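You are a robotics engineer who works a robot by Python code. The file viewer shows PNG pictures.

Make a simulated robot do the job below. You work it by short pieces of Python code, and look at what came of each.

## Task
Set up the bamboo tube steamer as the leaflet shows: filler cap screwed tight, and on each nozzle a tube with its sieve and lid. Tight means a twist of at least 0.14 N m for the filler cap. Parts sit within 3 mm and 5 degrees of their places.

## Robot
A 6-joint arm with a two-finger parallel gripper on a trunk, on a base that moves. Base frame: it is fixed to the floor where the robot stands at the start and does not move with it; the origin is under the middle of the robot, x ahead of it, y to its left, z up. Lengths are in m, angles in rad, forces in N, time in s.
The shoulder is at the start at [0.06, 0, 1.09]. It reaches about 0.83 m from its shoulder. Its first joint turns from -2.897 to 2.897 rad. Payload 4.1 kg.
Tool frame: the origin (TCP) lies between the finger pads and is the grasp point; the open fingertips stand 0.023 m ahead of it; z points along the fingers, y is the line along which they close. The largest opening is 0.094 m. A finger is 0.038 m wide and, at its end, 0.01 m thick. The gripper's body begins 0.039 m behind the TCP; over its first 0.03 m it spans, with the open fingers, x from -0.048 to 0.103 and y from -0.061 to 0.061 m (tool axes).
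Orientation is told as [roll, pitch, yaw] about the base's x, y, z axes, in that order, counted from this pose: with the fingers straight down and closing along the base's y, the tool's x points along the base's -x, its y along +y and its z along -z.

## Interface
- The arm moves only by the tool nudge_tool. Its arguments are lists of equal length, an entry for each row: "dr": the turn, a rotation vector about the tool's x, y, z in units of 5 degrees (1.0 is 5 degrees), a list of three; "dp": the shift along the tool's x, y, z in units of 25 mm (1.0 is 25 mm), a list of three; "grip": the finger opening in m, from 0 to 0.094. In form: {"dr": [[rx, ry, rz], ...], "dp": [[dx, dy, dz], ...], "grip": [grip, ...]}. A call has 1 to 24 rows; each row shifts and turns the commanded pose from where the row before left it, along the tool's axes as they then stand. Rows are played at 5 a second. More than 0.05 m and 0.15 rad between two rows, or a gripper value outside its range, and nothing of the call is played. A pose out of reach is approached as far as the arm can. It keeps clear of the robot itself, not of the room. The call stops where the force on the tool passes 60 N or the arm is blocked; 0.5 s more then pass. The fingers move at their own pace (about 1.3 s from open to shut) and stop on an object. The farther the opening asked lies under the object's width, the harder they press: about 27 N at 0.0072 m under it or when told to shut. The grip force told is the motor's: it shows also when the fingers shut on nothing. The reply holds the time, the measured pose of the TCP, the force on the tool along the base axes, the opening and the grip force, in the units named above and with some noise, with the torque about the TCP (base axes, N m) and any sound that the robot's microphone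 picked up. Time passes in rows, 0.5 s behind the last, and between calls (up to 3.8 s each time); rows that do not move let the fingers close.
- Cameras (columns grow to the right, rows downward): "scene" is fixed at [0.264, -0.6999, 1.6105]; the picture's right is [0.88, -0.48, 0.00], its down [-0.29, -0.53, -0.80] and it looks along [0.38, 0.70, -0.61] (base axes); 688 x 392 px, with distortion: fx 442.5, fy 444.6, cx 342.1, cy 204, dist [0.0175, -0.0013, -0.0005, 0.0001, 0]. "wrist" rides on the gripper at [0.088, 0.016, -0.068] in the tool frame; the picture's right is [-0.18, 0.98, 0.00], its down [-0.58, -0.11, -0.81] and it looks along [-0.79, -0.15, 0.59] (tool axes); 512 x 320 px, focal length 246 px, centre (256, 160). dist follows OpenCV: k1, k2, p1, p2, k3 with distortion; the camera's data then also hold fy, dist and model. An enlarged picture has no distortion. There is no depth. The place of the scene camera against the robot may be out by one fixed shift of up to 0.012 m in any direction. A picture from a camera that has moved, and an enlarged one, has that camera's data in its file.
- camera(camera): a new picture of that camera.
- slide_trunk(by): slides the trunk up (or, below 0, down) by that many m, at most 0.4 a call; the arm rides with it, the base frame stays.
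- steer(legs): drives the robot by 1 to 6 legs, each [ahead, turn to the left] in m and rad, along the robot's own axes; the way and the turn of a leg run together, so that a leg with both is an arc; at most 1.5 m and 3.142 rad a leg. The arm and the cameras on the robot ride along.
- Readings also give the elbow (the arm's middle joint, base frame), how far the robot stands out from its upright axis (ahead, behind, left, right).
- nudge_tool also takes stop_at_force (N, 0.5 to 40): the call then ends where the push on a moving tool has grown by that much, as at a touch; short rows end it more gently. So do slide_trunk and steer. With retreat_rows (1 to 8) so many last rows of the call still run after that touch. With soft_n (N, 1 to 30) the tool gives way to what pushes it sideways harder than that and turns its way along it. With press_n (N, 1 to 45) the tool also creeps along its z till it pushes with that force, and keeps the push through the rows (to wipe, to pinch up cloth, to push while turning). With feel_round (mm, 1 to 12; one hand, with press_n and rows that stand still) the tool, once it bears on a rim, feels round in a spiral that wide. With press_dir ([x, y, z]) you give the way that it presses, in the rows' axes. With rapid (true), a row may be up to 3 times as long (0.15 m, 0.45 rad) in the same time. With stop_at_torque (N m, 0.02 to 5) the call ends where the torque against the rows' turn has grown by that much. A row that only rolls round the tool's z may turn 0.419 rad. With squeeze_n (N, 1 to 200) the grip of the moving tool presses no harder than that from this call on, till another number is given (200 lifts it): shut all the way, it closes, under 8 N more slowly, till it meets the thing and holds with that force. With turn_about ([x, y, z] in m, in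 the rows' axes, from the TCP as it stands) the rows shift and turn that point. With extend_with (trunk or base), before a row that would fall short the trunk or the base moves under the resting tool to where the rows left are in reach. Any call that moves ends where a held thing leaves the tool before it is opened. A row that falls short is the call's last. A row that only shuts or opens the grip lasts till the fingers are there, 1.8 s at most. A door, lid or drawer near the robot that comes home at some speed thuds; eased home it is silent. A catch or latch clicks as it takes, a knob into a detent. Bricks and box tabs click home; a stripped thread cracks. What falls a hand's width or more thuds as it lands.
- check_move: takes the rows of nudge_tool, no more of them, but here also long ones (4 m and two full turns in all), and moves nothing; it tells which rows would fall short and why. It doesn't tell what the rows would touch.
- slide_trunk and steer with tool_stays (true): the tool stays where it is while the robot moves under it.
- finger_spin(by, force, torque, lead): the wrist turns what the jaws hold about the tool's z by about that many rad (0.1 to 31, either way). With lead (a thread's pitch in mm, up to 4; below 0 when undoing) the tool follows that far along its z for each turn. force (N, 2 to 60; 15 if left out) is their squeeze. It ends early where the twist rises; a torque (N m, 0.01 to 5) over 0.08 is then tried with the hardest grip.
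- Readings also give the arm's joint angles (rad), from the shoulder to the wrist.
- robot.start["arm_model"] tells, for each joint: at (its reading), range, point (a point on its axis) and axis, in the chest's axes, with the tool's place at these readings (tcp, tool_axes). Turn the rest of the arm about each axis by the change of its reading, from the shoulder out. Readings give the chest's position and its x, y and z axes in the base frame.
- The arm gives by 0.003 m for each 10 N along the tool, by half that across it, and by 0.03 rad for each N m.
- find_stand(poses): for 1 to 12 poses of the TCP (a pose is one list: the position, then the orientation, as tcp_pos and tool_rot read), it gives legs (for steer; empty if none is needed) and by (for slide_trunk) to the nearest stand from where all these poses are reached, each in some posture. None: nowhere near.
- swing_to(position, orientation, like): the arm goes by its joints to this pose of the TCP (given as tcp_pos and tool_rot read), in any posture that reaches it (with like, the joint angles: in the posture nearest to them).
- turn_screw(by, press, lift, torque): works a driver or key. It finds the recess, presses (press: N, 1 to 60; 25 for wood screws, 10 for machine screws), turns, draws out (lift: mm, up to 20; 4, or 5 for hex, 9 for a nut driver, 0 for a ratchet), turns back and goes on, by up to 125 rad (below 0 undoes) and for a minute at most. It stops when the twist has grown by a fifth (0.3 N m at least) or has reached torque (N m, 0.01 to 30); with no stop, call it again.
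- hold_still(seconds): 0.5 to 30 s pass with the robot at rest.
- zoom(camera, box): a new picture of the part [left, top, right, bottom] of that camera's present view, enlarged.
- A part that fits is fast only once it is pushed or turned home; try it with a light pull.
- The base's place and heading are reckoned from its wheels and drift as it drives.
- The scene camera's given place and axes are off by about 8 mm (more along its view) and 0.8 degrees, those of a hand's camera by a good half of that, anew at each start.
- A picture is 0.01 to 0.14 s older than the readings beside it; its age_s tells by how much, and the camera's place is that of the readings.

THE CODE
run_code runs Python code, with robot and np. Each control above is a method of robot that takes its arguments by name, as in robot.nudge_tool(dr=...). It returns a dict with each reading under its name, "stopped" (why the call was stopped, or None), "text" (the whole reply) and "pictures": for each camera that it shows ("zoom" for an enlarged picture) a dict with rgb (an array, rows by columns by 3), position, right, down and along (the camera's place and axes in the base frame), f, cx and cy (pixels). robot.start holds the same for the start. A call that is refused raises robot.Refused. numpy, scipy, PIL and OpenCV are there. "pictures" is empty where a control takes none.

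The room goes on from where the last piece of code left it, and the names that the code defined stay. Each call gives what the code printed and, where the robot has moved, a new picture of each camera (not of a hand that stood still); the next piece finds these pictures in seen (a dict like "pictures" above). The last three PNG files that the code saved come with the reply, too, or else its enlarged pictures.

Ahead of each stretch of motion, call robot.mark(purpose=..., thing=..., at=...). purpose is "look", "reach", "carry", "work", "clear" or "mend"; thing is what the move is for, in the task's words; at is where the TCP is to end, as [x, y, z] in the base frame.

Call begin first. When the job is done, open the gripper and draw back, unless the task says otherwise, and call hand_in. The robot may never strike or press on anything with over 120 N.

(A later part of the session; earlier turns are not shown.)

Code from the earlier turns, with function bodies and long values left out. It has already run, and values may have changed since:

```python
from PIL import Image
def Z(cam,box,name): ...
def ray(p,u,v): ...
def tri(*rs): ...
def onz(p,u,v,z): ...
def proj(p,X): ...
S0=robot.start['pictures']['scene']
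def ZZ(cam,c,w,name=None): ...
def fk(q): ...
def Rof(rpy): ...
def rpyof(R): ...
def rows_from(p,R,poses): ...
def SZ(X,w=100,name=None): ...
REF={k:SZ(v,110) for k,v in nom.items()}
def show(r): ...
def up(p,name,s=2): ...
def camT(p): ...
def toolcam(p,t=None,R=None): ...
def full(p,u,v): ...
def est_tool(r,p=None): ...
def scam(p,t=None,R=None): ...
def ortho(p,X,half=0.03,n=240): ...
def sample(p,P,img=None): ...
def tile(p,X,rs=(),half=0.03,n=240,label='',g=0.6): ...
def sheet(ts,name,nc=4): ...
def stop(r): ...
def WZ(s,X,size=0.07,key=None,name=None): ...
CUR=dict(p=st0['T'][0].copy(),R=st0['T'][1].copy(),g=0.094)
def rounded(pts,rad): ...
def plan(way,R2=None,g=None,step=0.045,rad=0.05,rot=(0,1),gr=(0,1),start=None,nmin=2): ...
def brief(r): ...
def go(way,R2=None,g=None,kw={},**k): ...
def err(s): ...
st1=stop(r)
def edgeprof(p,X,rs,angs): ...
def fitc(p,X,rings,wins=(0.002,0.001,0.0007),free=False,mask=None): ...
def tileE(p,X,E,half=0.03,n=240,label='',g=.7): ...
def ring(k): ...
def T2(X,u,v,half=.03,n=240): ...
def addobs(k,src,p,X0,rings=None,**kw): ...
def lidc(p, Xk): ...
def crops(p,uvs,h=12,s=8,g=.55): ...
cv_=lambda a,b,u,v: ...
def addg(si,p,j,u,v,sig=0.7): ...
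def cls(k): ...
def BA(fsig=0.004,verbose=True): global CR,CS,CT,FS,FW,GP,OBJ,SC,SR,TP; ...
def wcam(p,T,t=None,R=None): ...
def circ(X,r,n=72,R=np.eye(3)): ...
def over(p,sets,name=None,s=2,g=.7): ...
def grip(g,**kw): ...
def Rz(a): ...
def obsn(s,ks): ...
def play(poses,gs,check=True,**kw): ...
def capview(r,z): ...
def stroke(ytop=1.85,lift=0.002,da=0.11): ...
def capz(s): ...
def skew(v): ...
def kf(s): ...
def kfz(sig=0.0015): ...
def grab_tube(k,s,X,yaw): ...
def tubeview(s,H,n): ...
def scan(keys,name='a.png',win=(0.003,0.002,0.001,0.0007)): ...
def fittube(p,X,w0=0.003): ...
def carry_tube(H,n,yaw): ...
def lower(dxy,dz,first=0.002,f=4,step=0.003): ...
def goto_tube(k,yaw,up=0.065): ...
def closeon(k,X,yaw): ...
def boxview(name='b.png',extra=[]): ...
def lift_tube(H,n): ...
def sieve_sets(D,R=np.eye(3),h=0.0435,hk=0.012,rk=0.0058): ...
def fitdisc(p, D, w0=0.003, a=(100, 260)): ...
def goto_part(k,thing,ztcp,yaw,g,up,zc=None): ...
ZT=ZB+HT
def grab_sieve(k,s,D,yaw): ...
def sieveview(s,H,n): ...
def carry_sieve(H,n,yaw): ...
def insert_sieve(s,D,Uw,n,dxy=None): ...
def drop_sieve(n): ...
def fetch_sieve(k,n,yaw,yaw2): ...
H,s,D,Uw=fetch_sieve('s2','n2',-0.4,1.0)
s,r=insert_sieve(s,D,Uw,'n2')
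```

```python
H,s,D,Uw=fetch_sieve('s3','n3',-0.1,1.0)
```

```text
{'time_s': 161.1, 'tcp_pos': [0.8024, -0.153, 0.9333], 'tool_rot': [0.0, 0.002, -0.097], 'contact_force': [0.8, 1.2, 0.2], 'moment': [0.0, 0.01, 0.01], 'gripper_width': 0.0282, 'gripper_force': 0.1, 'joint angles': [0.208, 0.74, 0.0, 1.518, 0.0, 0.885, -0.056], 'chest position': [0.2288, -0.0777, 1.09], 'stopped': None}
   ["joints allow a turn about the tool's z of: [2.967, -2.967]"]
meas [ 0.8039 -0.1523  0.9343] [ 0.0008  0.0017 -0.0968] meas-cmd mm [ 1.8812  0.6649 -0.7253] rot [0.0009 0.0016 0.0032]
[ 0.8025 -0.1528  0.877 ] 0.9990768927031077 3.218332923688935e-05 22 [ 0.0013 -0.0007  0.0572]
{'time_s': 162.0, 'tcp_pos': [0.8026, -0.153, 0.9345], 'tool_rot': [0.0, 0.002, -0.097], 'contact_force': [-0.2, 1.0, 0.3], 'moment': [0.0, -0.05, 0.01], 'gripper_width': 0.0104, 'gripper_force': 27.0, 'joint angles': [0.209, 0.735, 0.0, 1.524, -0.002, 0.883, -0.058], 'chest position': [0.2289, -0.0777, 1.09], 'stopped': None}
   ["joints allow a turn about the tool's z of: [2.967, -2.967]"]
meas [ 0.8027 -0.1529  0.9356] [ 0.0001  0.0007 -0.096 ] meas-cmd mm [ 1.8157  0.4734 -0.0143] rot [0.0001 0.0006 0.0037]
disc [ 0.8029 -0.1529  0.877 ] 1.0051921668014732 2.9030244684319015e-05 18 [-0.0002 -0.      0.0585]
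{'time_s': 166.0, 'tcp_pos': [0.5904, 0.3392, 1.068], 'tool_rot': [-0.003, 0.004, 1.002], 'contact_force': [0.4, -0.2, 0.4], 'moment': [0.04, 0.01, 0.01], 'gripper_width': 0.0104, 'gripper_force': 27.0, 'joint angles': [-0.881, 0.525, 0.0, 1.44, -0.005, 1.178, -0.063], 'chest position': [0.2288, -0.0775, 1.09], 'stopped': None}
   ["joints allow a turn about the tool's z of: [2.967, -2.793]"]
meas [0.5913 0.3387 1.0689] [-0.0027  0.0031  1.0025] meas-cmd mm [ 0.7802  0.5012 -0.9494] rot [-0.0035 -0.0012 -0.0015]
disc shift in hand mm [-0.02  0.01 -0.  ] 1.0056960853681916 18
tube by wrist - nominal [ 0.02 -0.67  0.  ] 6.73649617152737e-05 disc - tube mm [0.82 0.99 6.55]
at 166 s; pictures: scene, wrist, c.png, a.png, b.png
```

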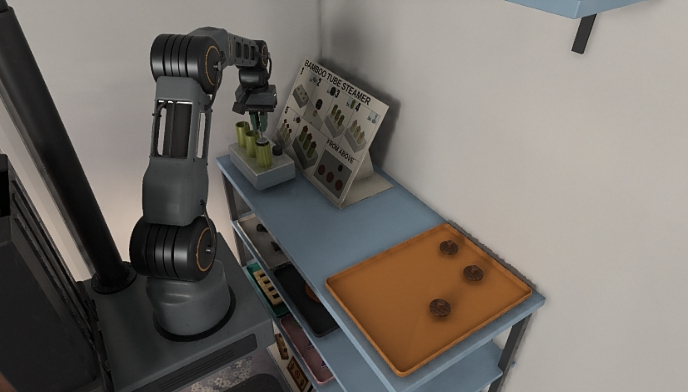

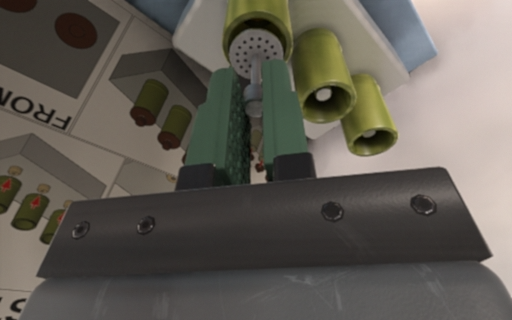

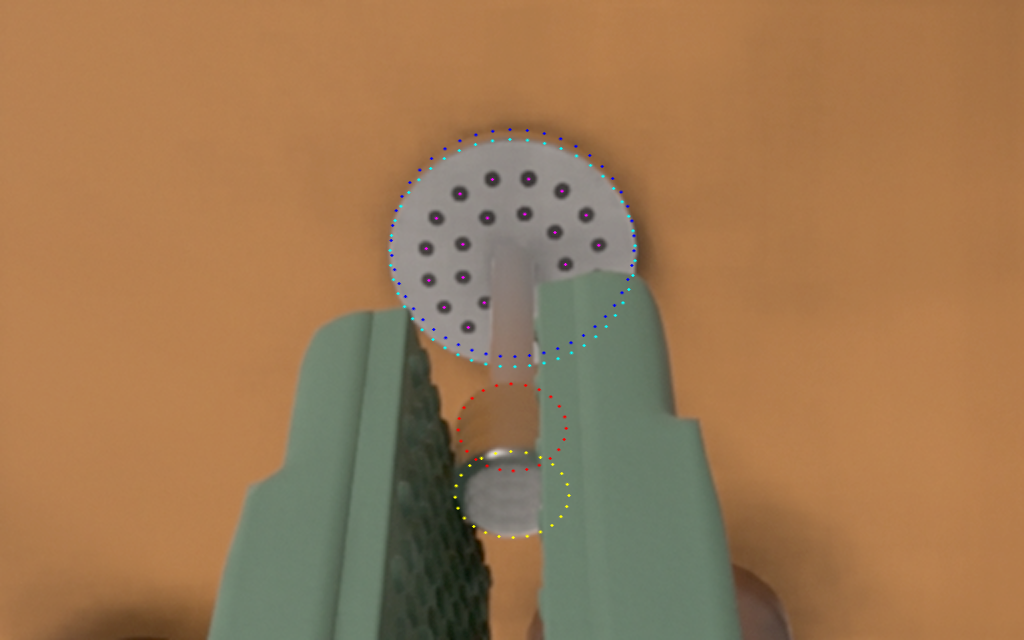

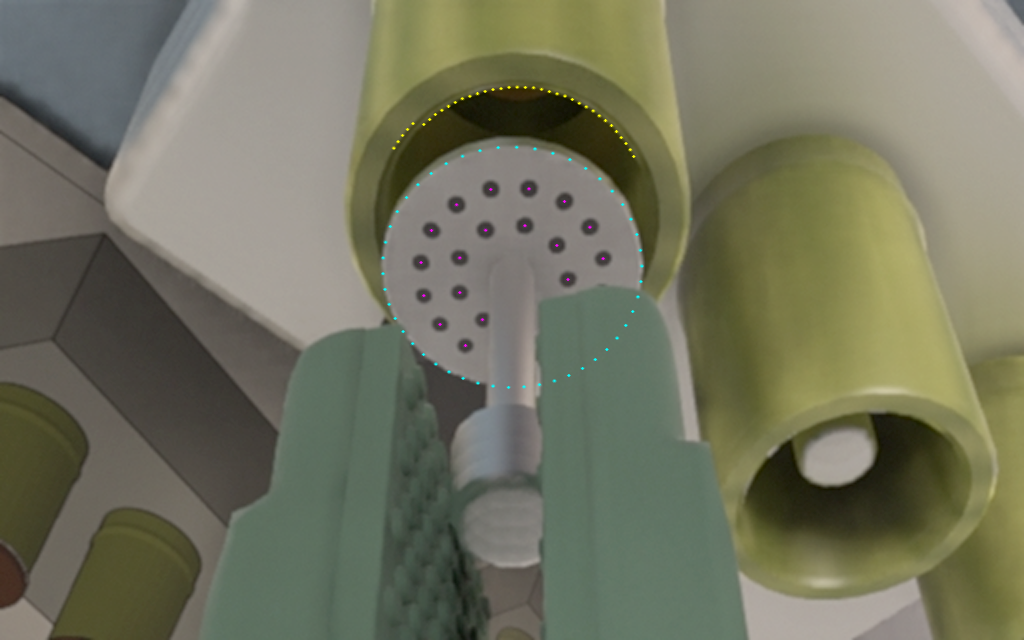

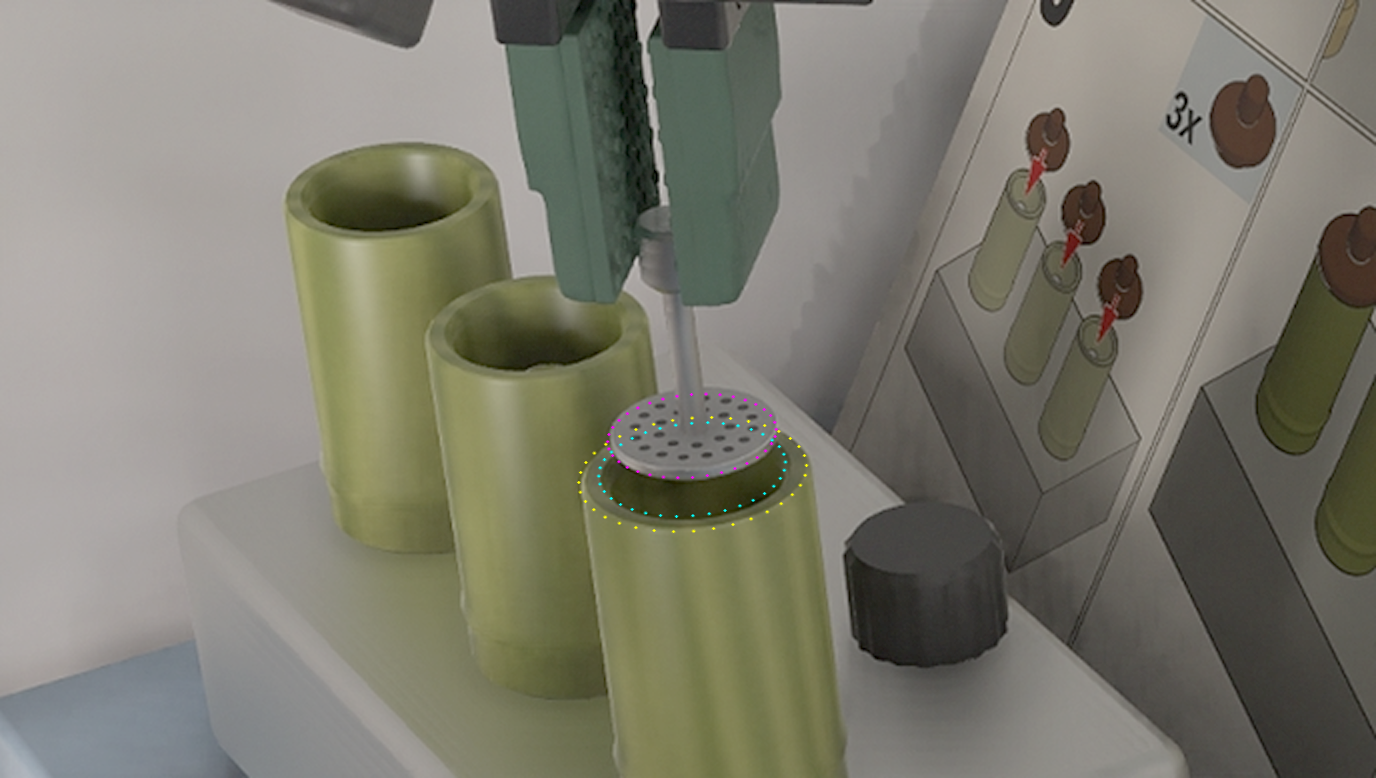

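```python
s,r=insert_sieve(s,D,Uw,'n3',dxy=[-0.0005,-0.0006])
if not r['stopped'] and np.linalg.norm(r['contact_force'])<2.5: sv3=drop_sieve('n3')
RL=0.02165
def lid_sets(L,R=np.eye(3)):
    z=R[:,2];return [circ(L,RL,48,R),circ(L-z*0.004,RL,48,R),circ(L+z*0.016,0.0075,24,R),circ(L+z*0.002,0.0065,24,R)]
a=over(wcam(st1['z']['l1'],TP[1]),lid_sets(OBJ['l1']),s=3)[130:810,448:1088];b=over(scam(REF['l1']),lid_sets(OBJ['l1']),s=4)[420:1100,1056:1696]
Image.fromarray(np.hstack([a,b])).save('c.png')
_=over(wcam(st1['z']['l2'],TP[1]),lid_sets(OBJ['l2']),'b.png')
```

```text
{'time_s': 168.6, 'tcp_pos': [0.5883, 0.3375, 1.0294], 'tool_rot': [-0.003, 0.004, 1.002], 'contact_force': [-0.5, -1.1, -0.3], 'moment': [0.02, -0.05, 0.0], 'gripper_width': 0.0104, 'gripper_force': 27.0, 'joint angles': [-0.883, 0.56, 0.0, 1.506, -0.005, 1.077, -0.061], 'chest position': [0.2288, -0.0775, 1.09], 'stopped': None}
   ["joints allow a turn about the tool's z of: [2.967, -2.793]"]
{'time_s': 169.3, 'tcp_pos': [0.5884, 0.3376, 1.0292], 'tool_rot': [-0.003, 0.004, 1.002], 'contact_force': [-0.2, 0.1, 1.1], 'moment': [-0.01, 0.05, 0.0], 'gripper_width': 0.0286, 'gripper_force': 0.1, 'joint angles': [-0.883, 0.562, 0.0, 1.506, -0.005, 1.079, -0.061], 'chest position': [0.2288, -0.0776, 1.09], 'stopped': None}
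   ['mean force: [-0.11, -0.07, -0.14]', "joints allow a turn about the tool's z of: [2.967, -2.793]"]
tube [-0.5542 -0.8725  0.    ]
at 169 s; pictures: scene, wrist, a.png, c.png, b.png
```

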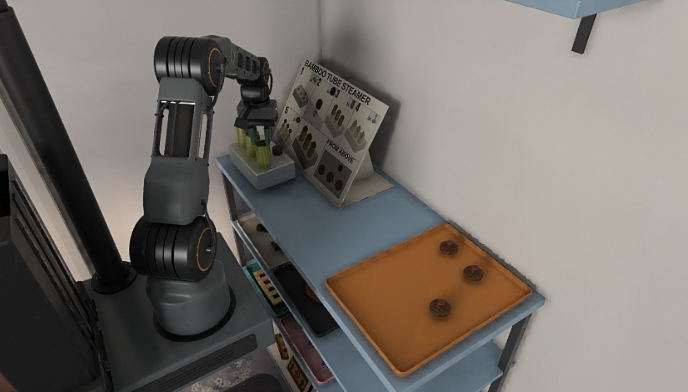

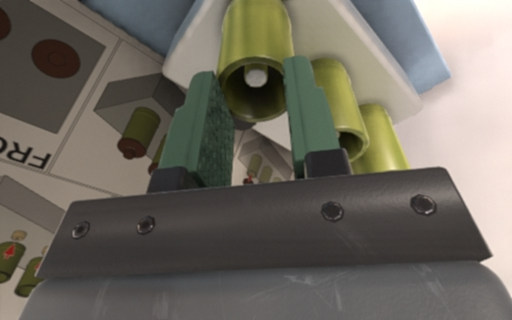

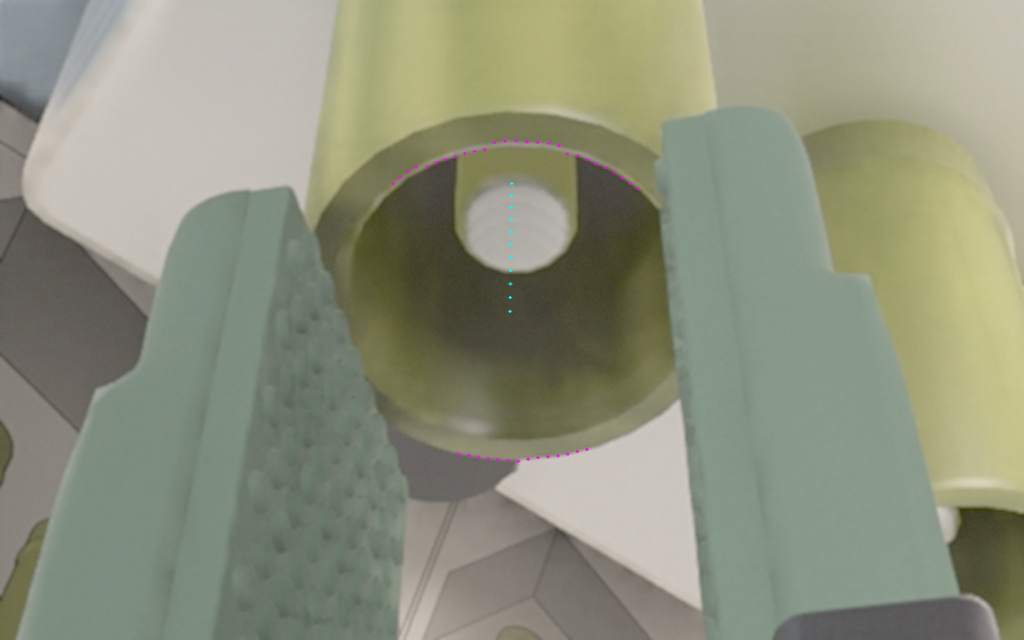

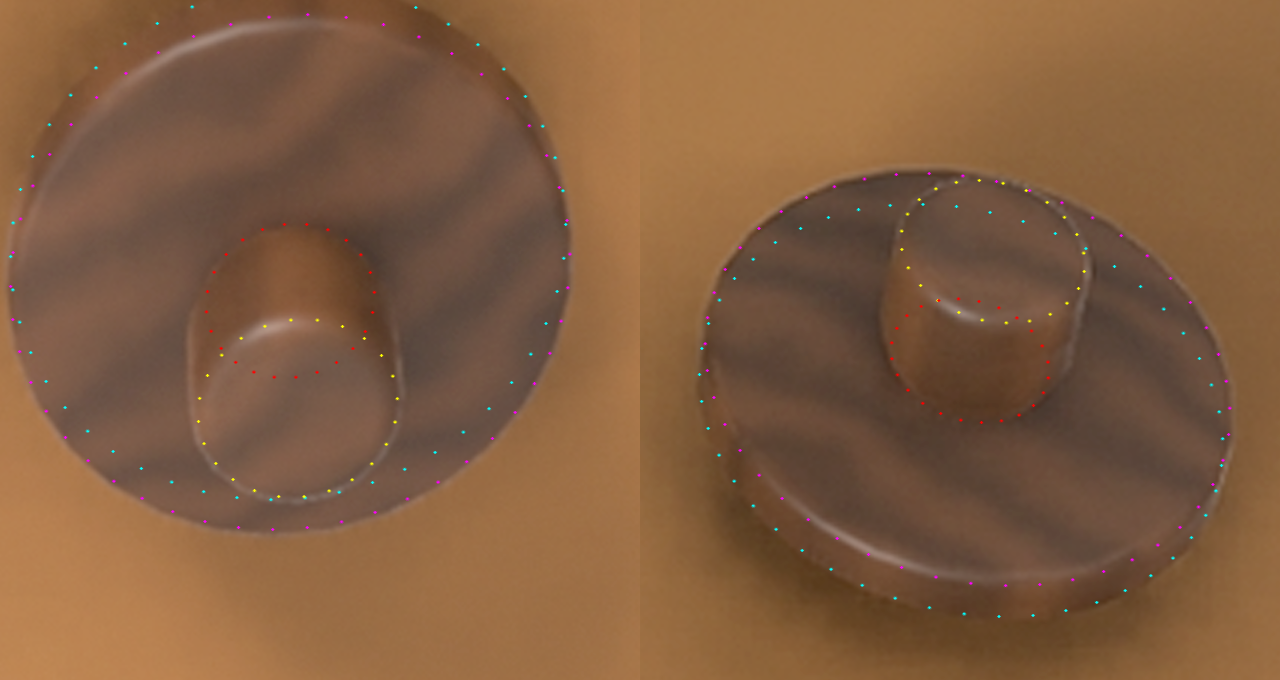

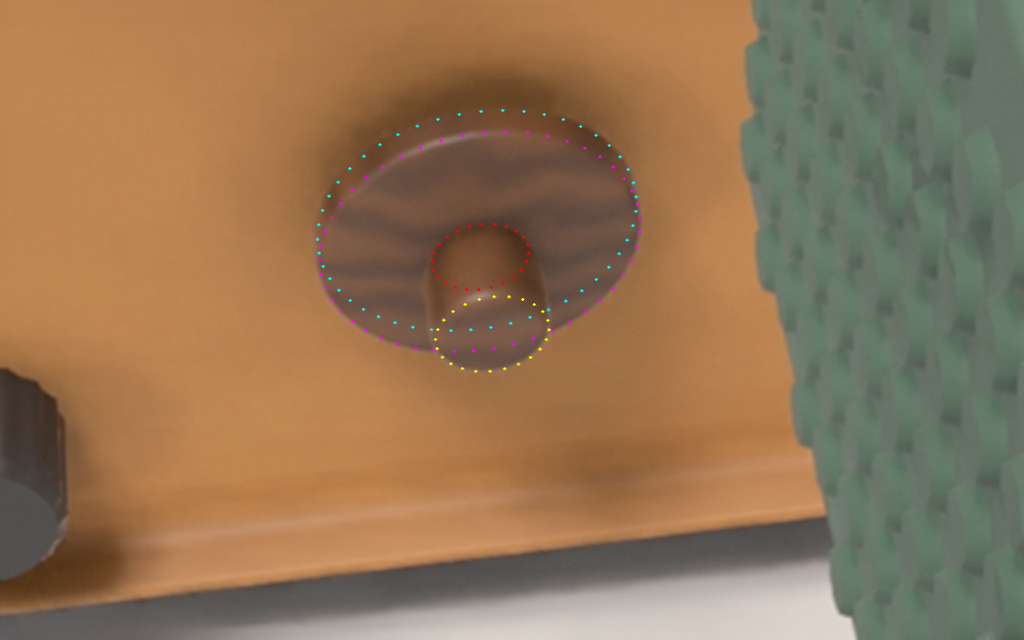

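```python
def fitlid(p,L,w0=0.003):
    return fitc(p,L,[(RL,-0.004,115,245)],wins=(w0,0.0015,0.0008))
def goto_lid(k,yaw,up=0.035):
    s=goto_part(k,'lid',0.9138,yaw,0.032,up,zc=1.0)
    p=WZ(s,OBJ[k]+[0,0,0.004],size=0.07,key=k);L,sc,E,res=fitlid(p,OBJ[k]);t_=(L-s['T'][0])@s['T'][1];print('lid',L,(L-OBJ[k])*1000,res,'in tool',t_)
    over(p,[E[:,:3]]+lid_sets(L),'a.png');return s,L,t_
s,L,t_=goto_lid('l1',-0.3)
pb=boxview()
```

```text
{'time_s': 173.3, 'tcp_pos': [0.7398, -0.2813, 0.9121], 'tool_rot': [-0.001, 0.003, -0.295], 'contact_force': [-0.2, 0.1, -0.7], 'moment': [-0.02, 0.01, -0.02], 'gripper_width': 0.0315, 'gripper_force': 0.1, 'joint angles': [0.487, 0.721, 0.0, 1.632, -0.003, 0.792, -0.131], 'chest position': [0.2289, -0.0778, 1.09], 'stopped': None}
   ["joints allow a turn about the tool's z of: [3.142, -2.793]"]
meas [ 0.7409 -0.2819  0.9126] [-0.0004  0.0026 -0.2959] meas-cmd mm [ 1.3918  0.2873 -1.2019] rot [0.0004 0.0027 0.0041]
lid [ 0.7415 -0.2804  0.8868] [1.9723 1.8476 0.    ] 0.00029170610829127794 in tool [-0.0002  0.0017  0.0258]
at 173 s; pictures: scene, wrist, a.png, b.png
```

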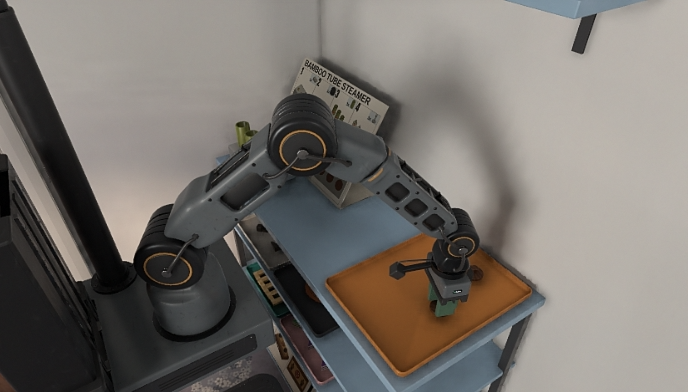

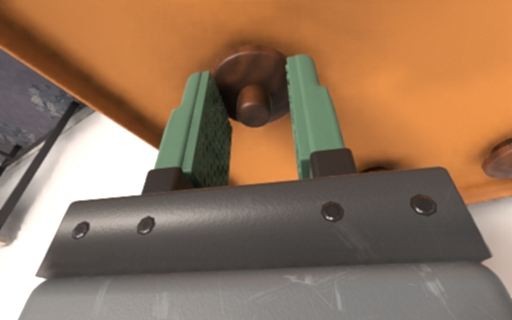

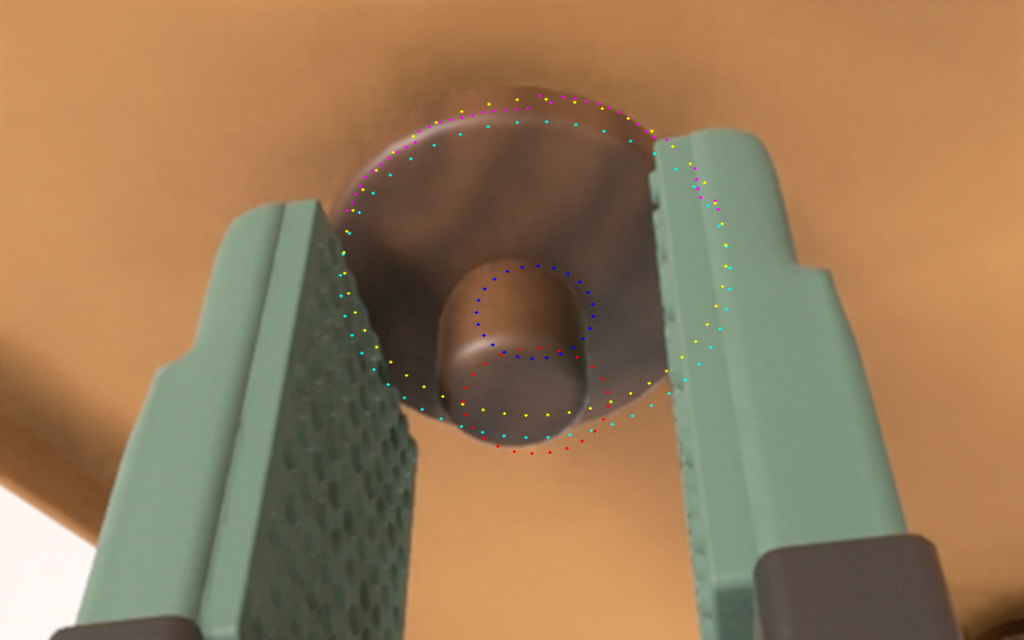

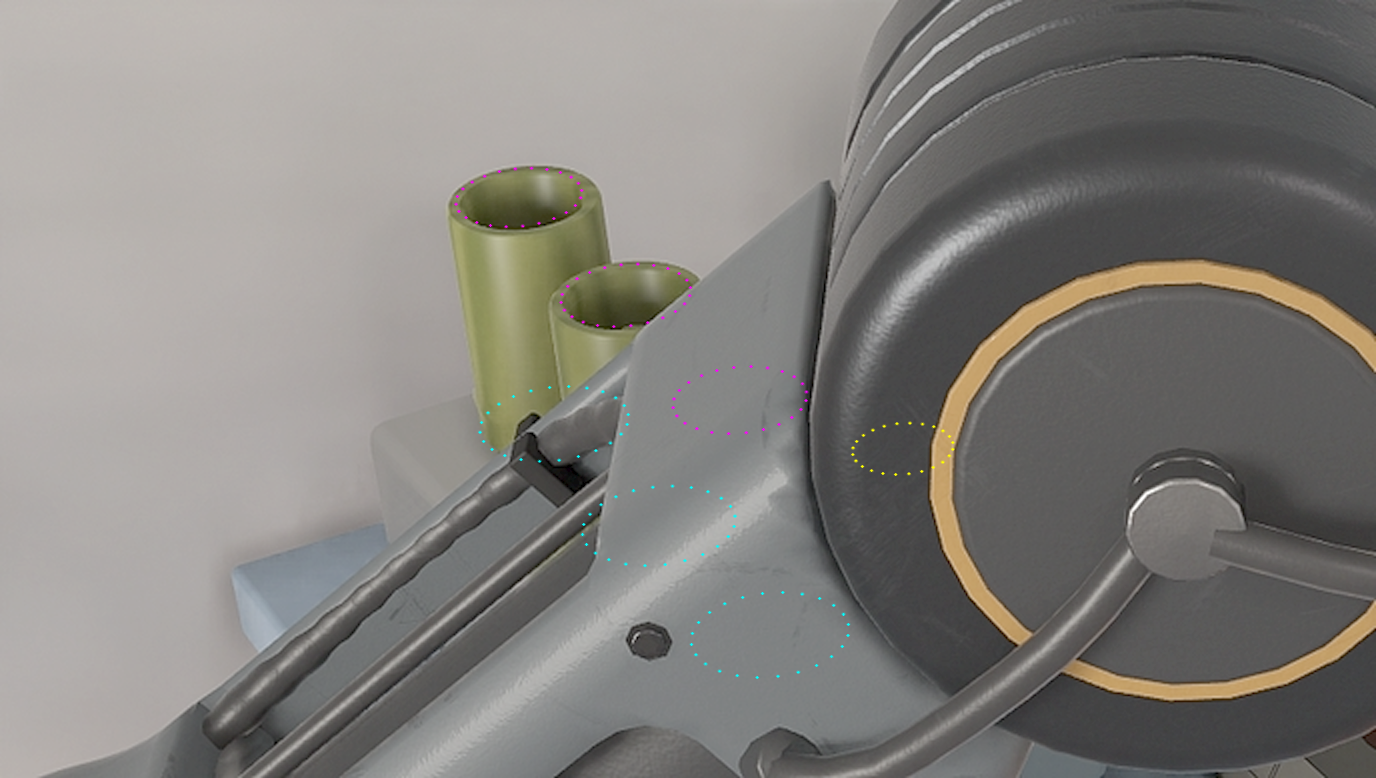

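```python
FAR=[(RL,0,21,38),(RL,0,-38,-21),(0.0075,0.016,-35,35)]
def lidfar(p,L): return fitc(p,L,FAR,wins=(0.002,0.001,0.0006))
p=wcam(s['z']['l1'],s['T']);L,sc,E,res=lidfar(p,OBJ['l1']);t_=(L-s['T'][0])@s['T'][1];print((L-OBJ['l1'])*1000,res,t_)
TOP={}
def fittop(p,n):
    U=np.r_[OBJ[n][:2],ZT];X,sc,E,res=fitc(p,U,[(0.0168,-0.0005,135,225),(0.0204,-0.0008,-75,75)],wins=(0.0015,0.001,0.0007));print(n,'top by scene',((X-U)*1000).round(2),round(res*1000,2));return X
for n in('n1','n2'): TOP[n]=fittop(pb,n)
def grab_lid(k,s,L,yaw):
    r=grip(0.0);s=stop(r)
    t=(L-s['T'][0])@s['T'][1];t[1]=0;H=dict(t=t,R=s['T'][1],yaw=yaw);print('lid in tool',t)
    L=s['T'][0]+s['T'][1]@t;p=WZ(s,L,size=0.07,key=k);over(p,lid_sets(L),'c.png');return H,r
def lidview(s,H,n,fit=True):
    T=s['T'];L0=T[0]+T[1]@H['t'];U=TOP.get(n,np.r_[OBJ[n][:2],ZT]);L,Uw=L0,U;sets=[]
    p=WZ(s,L0-[0,0,0.008],size=0.075,key='held')
    if fit:
        L,sc,E,res=fitc(p,L0,[(RL,-0.004,135,225)],wins=(0.001,0.0007,0.0005));print('lid shift in hand mm',((L-L0)@T[1]*1000).round(2),res)
        Uw,sc2,E2,res=fitc(p,U,[(0.0200,-0.0002,135,225)],wins=(0.0012,0.0008,0.0006));print('tube by wrist - scene',((Uw-U)*1000).round(2),res,'lid - tube mm',((L-Uw)*1000).round(2),'by readings',((L0-U)*1000).round(2));sets=[E[:,:3],E2[:,:3]]
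    else: print('lid - tube mm',((L0-U)*1000).round(2))
    over(p,sets+[circ(L,RL,48)],'a.png')
    s['sg']=ZZ('scene',proj(scam(S0),L0),90);over(scam(s['sg']),[circ(L,RL,36),circ(L-[0,0,0.004],RL,36),circ(U-[0,0,.001],0.0205,36)],'b.png',g=.6)
    return L,Uw
def carry_lid(H,n,yaw):
    U=TOP.get(n,np.r_[OBJ[n][:2],ZT])
    R2=Rz(yaw-H['yaw'])@H['R'];P=U+[0,0,0.0123+0.005]-R2@H['t']
    robot.mark(purpose='carry',thing='lid',at=(P-[0,0,0.013]).tolist())
    r=go([np.r_[CUR['p'][:2],0.98],[P[0]+0.15*(CUR['p'][0]-P[0]),0.22,1.075],np.r_[P[:2],1.075],P],R2,rad=[0.04,0.1,0.04],rot=(.12,.85),step=0.042)
    s=stop(r);err(s);kf(s)
    return (s,)+lidview(s,H,n)
if np.abs(t_[:2]).max()<0.003:
    H,r=grab_lid('l1',s,L,-0.3)
    if 0.012<r['gripper_width']<0.018: s,L,Uw=carry_lid(H,'n1',1.0)
```

```text
[-0.2033  0.2922  0.    ] 6.057766552570055e-05 [ 0.0015 -0.0004  0.0258]
n1 top by scene [ 0.67 -1.36  0.  ] 0.09
n2 top by scene [ 0.16 -0.88  0.  ] 0.12
{'time_s': 174.0, 'tcp_pos': [0.7398, -0.2813, 0.9122], 'tool_rot': [-0.001, 0.003, -0.295], 'contact_force': [-0.2, 0.9, 0.1], 'moment': [-0.01, 0.02, 0.0], 'gripper_width': 0.0144, 'gripper_force': 27.0, 'joint angles': [0.487, 0.721, 0.0, 1.63, -0.003, 0.792, -0.131], 'chest position': [0.2288, -0.0778, 1.09], 'stopped': None}
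   ['mean force: [-0.12, -0.16, 0.05]', "joints allow a turn about the tool's z of: [3.142, -2.793]"]
lid in tool [0.0014 0.     0.0259]
{'time_s': 179.1, 'tcp_pos': [0.5758, 0.47, 1.0455], 'tool_rot': [-0.004, 0.005, 0.999], 'contact_force': [-0.3, -0.1, -0.1], 'moment': [-0.02, -0.02, 0.01], 'gripper_width': 0.0143, 'gripper_force': 27.4, 'joint angles': [-1.026, 0.976, 0.0, 0.738, -0.003, 1.435, 0.086], 'chest position': [0.2288, -0.0774, 1.09], 'stopped': None}
   ["joints allow a turn about the tool's z of: [2.793, -2.967]"]
meas [0.5766 0.471  1.0459] [-0.0034  0.0058  0.9985] meas-cmd mm [-1.0084  1.2324 -1.0998] rot [-0.0043 -0.0007 -0.0056]
lid shift in hand mm [0.15 0.22 0.  ] 5.86758659692245e-05
tube by wrist - scene [-1.3   1.01  0.  ] 3.710797347898295e-05 lid - tube mm [ 0.04  0.11 16.21] by readings [-1.    1.13 16.21]
at 179 s; pictures: scene, wrist, c.png, a.png, b.png
```

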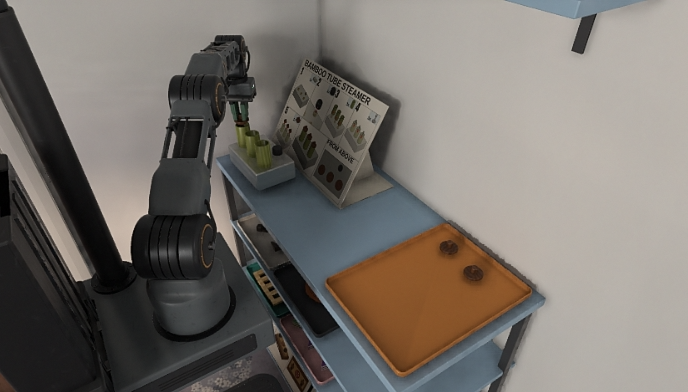

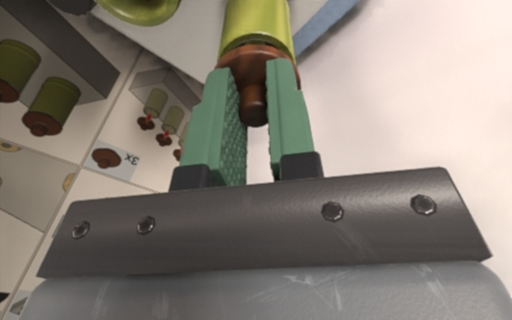

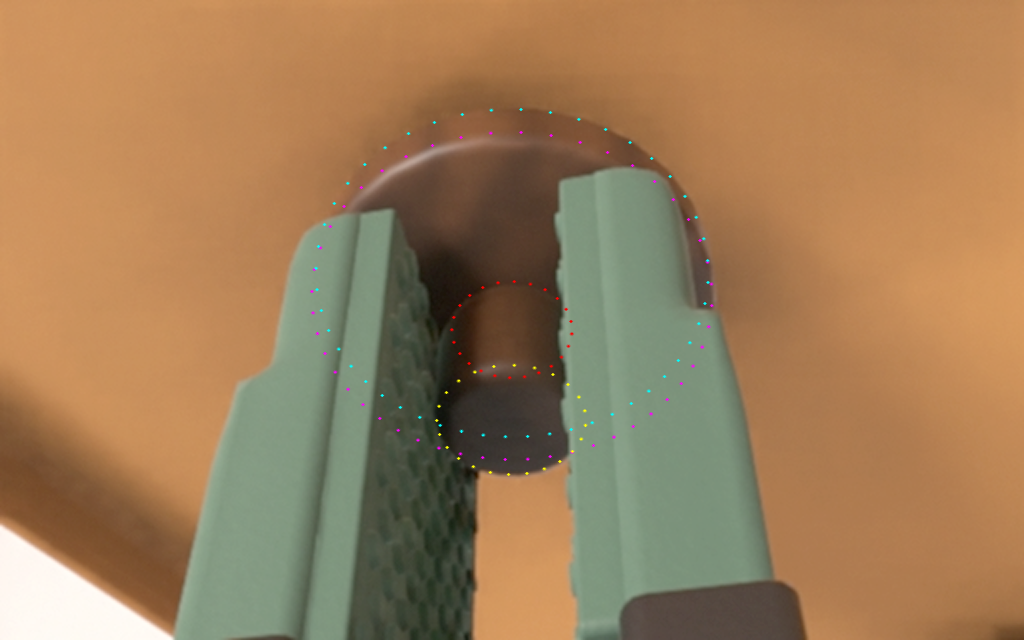

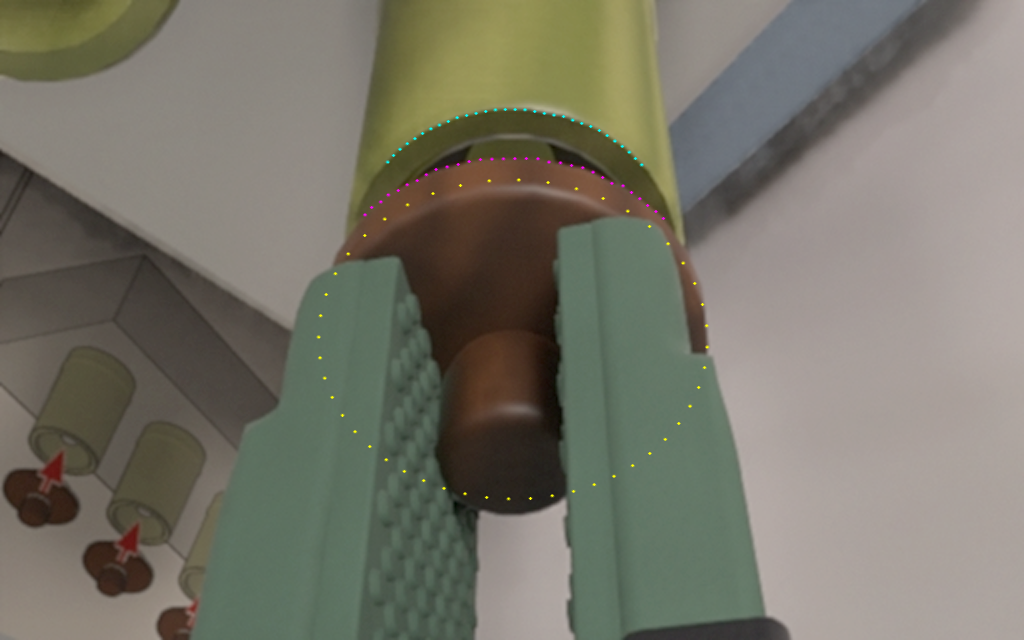

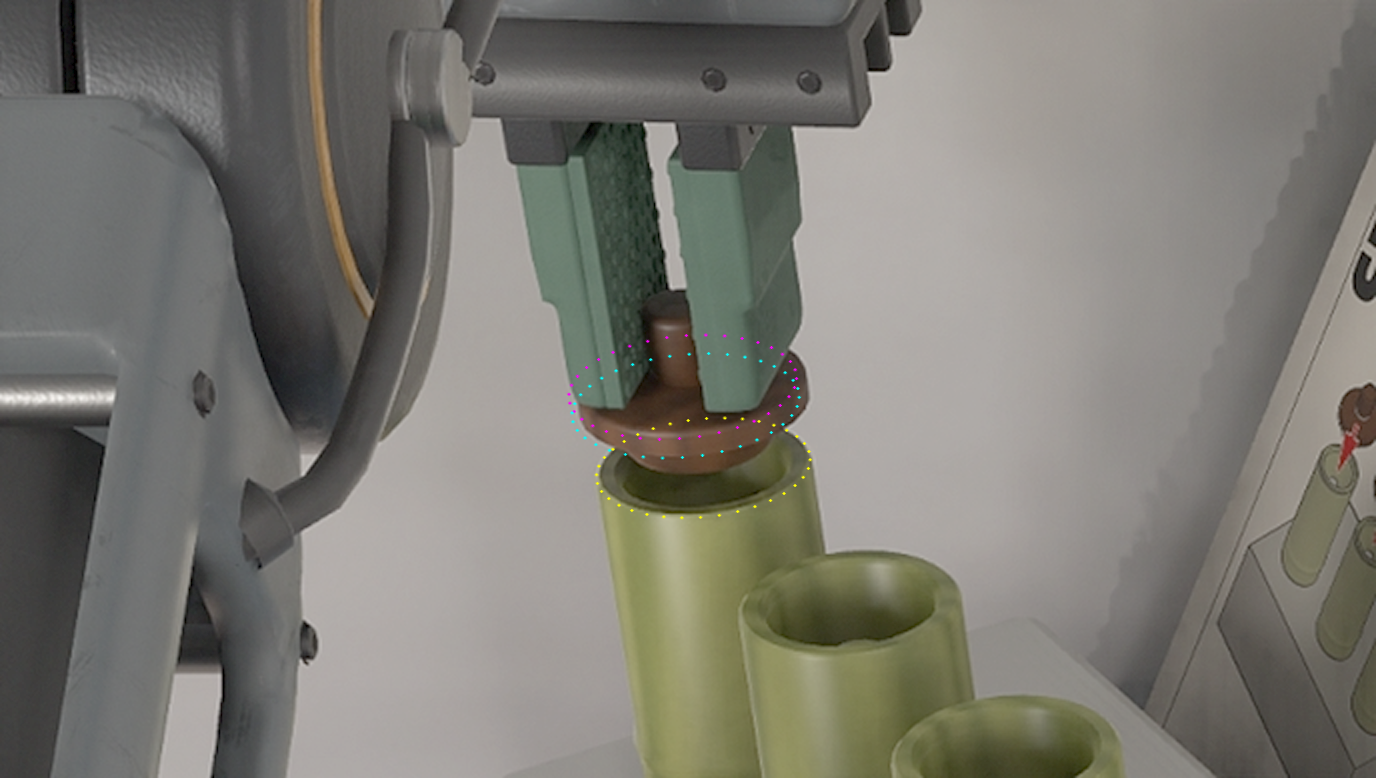

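```python
def seat_lid(s,H,L,Uw,n,dxy=None):
    d=Uw-L if dxy is None else dxy
    r=lower(d,L[2]-(ZT+0.0045)+0.0035,first=0.0015,f=6,step=0.003)
    s=stop(r);lidview(s,H,n,fit=False);return s,r
s,r=seat_lid(s,H,L,Uw,'n1',dxy=[0.0001,-0.0001])
```

```text
{'time_s': 180.5, 'tcp_pos': [0.5759, 0.4709, 1.0325], 'tool_rot': [-0.004, 0.005, 0.999], 'contact_force': [0.4, -0.1, 1.8], 'moment': [0.0, -0.03, -0.01], 'gripper_width': 0.0143, 'gripper_force': 27.4, 'joint angles': [-1.026, 0.977, 0.0, 0.777, -0.003, 1.395, 0.084], 'chest position': [0.2288, -0.0776, 1.09], 'stopped': None}
   ["joints allow a turn about the tool's z of: [2.793, -2.967]"]
lid - tube mm [-0.97  0.7   3.16]
at 181 s; pictures: scene, wrist, a.png, b.png
```

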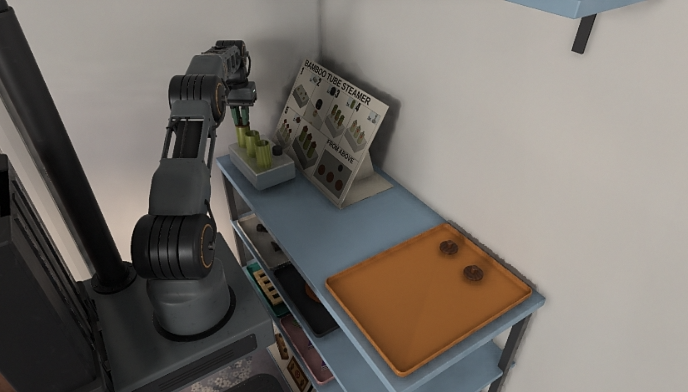

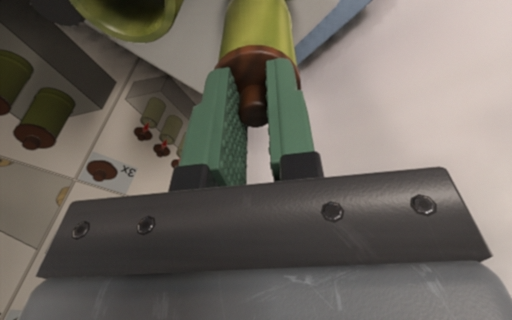

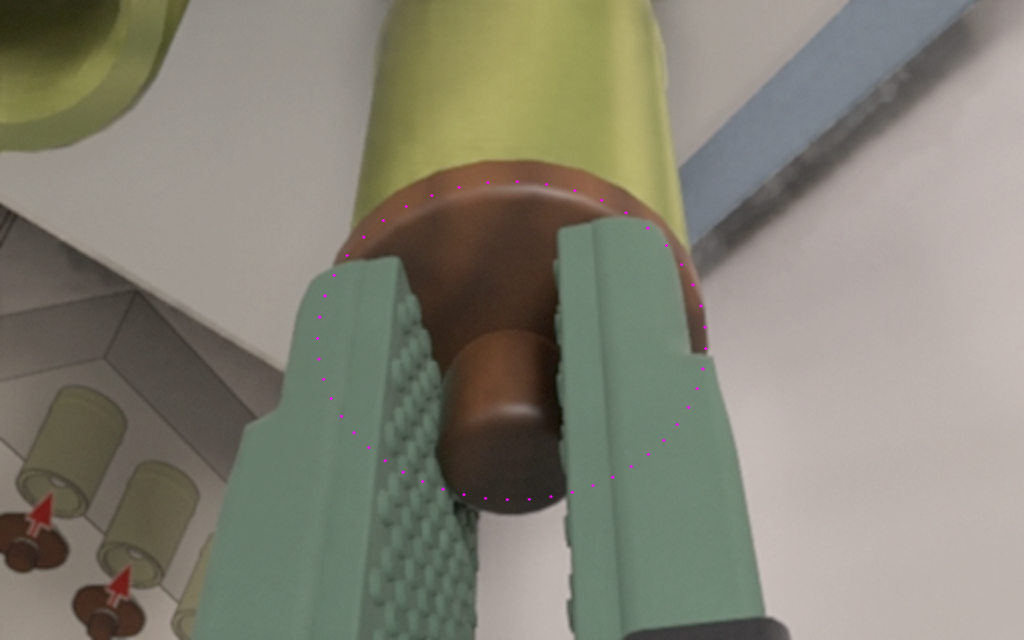

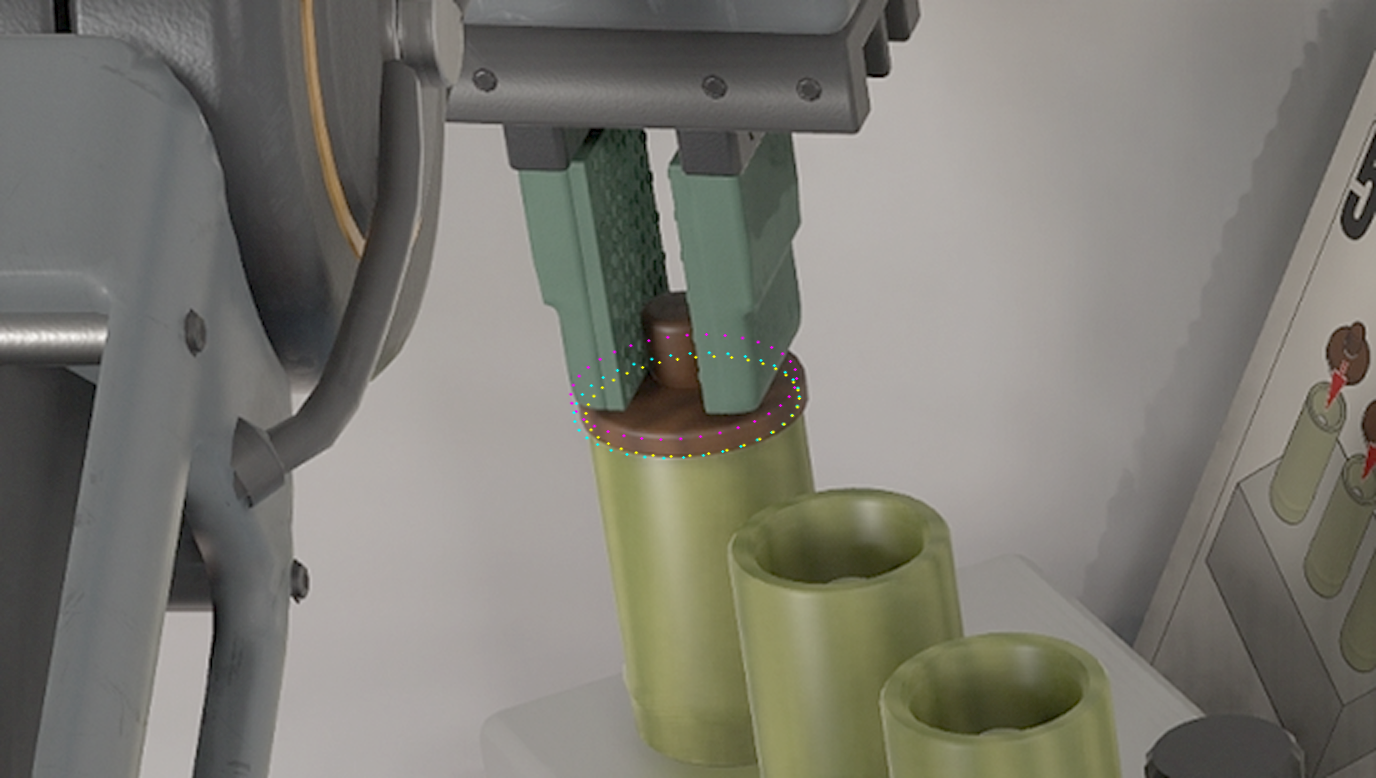

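```python
def press_home(dz=0.003):
    robot.mark(purpose='work',thing='lid',at=CUR['p'].tolist())
    P=CUR['p'].copy()
    return play([(P-[0,0,dz/2],CUR['R']),(P-[0,0,dz],CUR['R'])],[0.0]*2,stop_at_force=14)
r=press_home();s=stop(r);lidview(s,H,'n1',fit=False)
```

```text
{'time_s': 181.1, 'tcp_pos': [0.5758, 0.4708, 1.0324], 'tool_rot': [-0.005, 0.005, 1.001], 'contact_force': [0.5, -0.2, 7.5], 'moment': [-0.05, 0.0, -0.03], 'gripper_width': 0.0143, 'gripper_force': 26.8, 'joint angles': [-1.026, 0.977, 0.0, 0.778, -0.005, 1.391, 0.086], 'chest position': [0.2285, -0.078, 1.0902], 'stopped': None}
   ["joints allow a turn about the tool's z of: [2.793, -2.967]"]
lid - tube mm [-0.77  0.6   3.42]
at 181 s; pictures: scene, wrist, a.png, b.png
```

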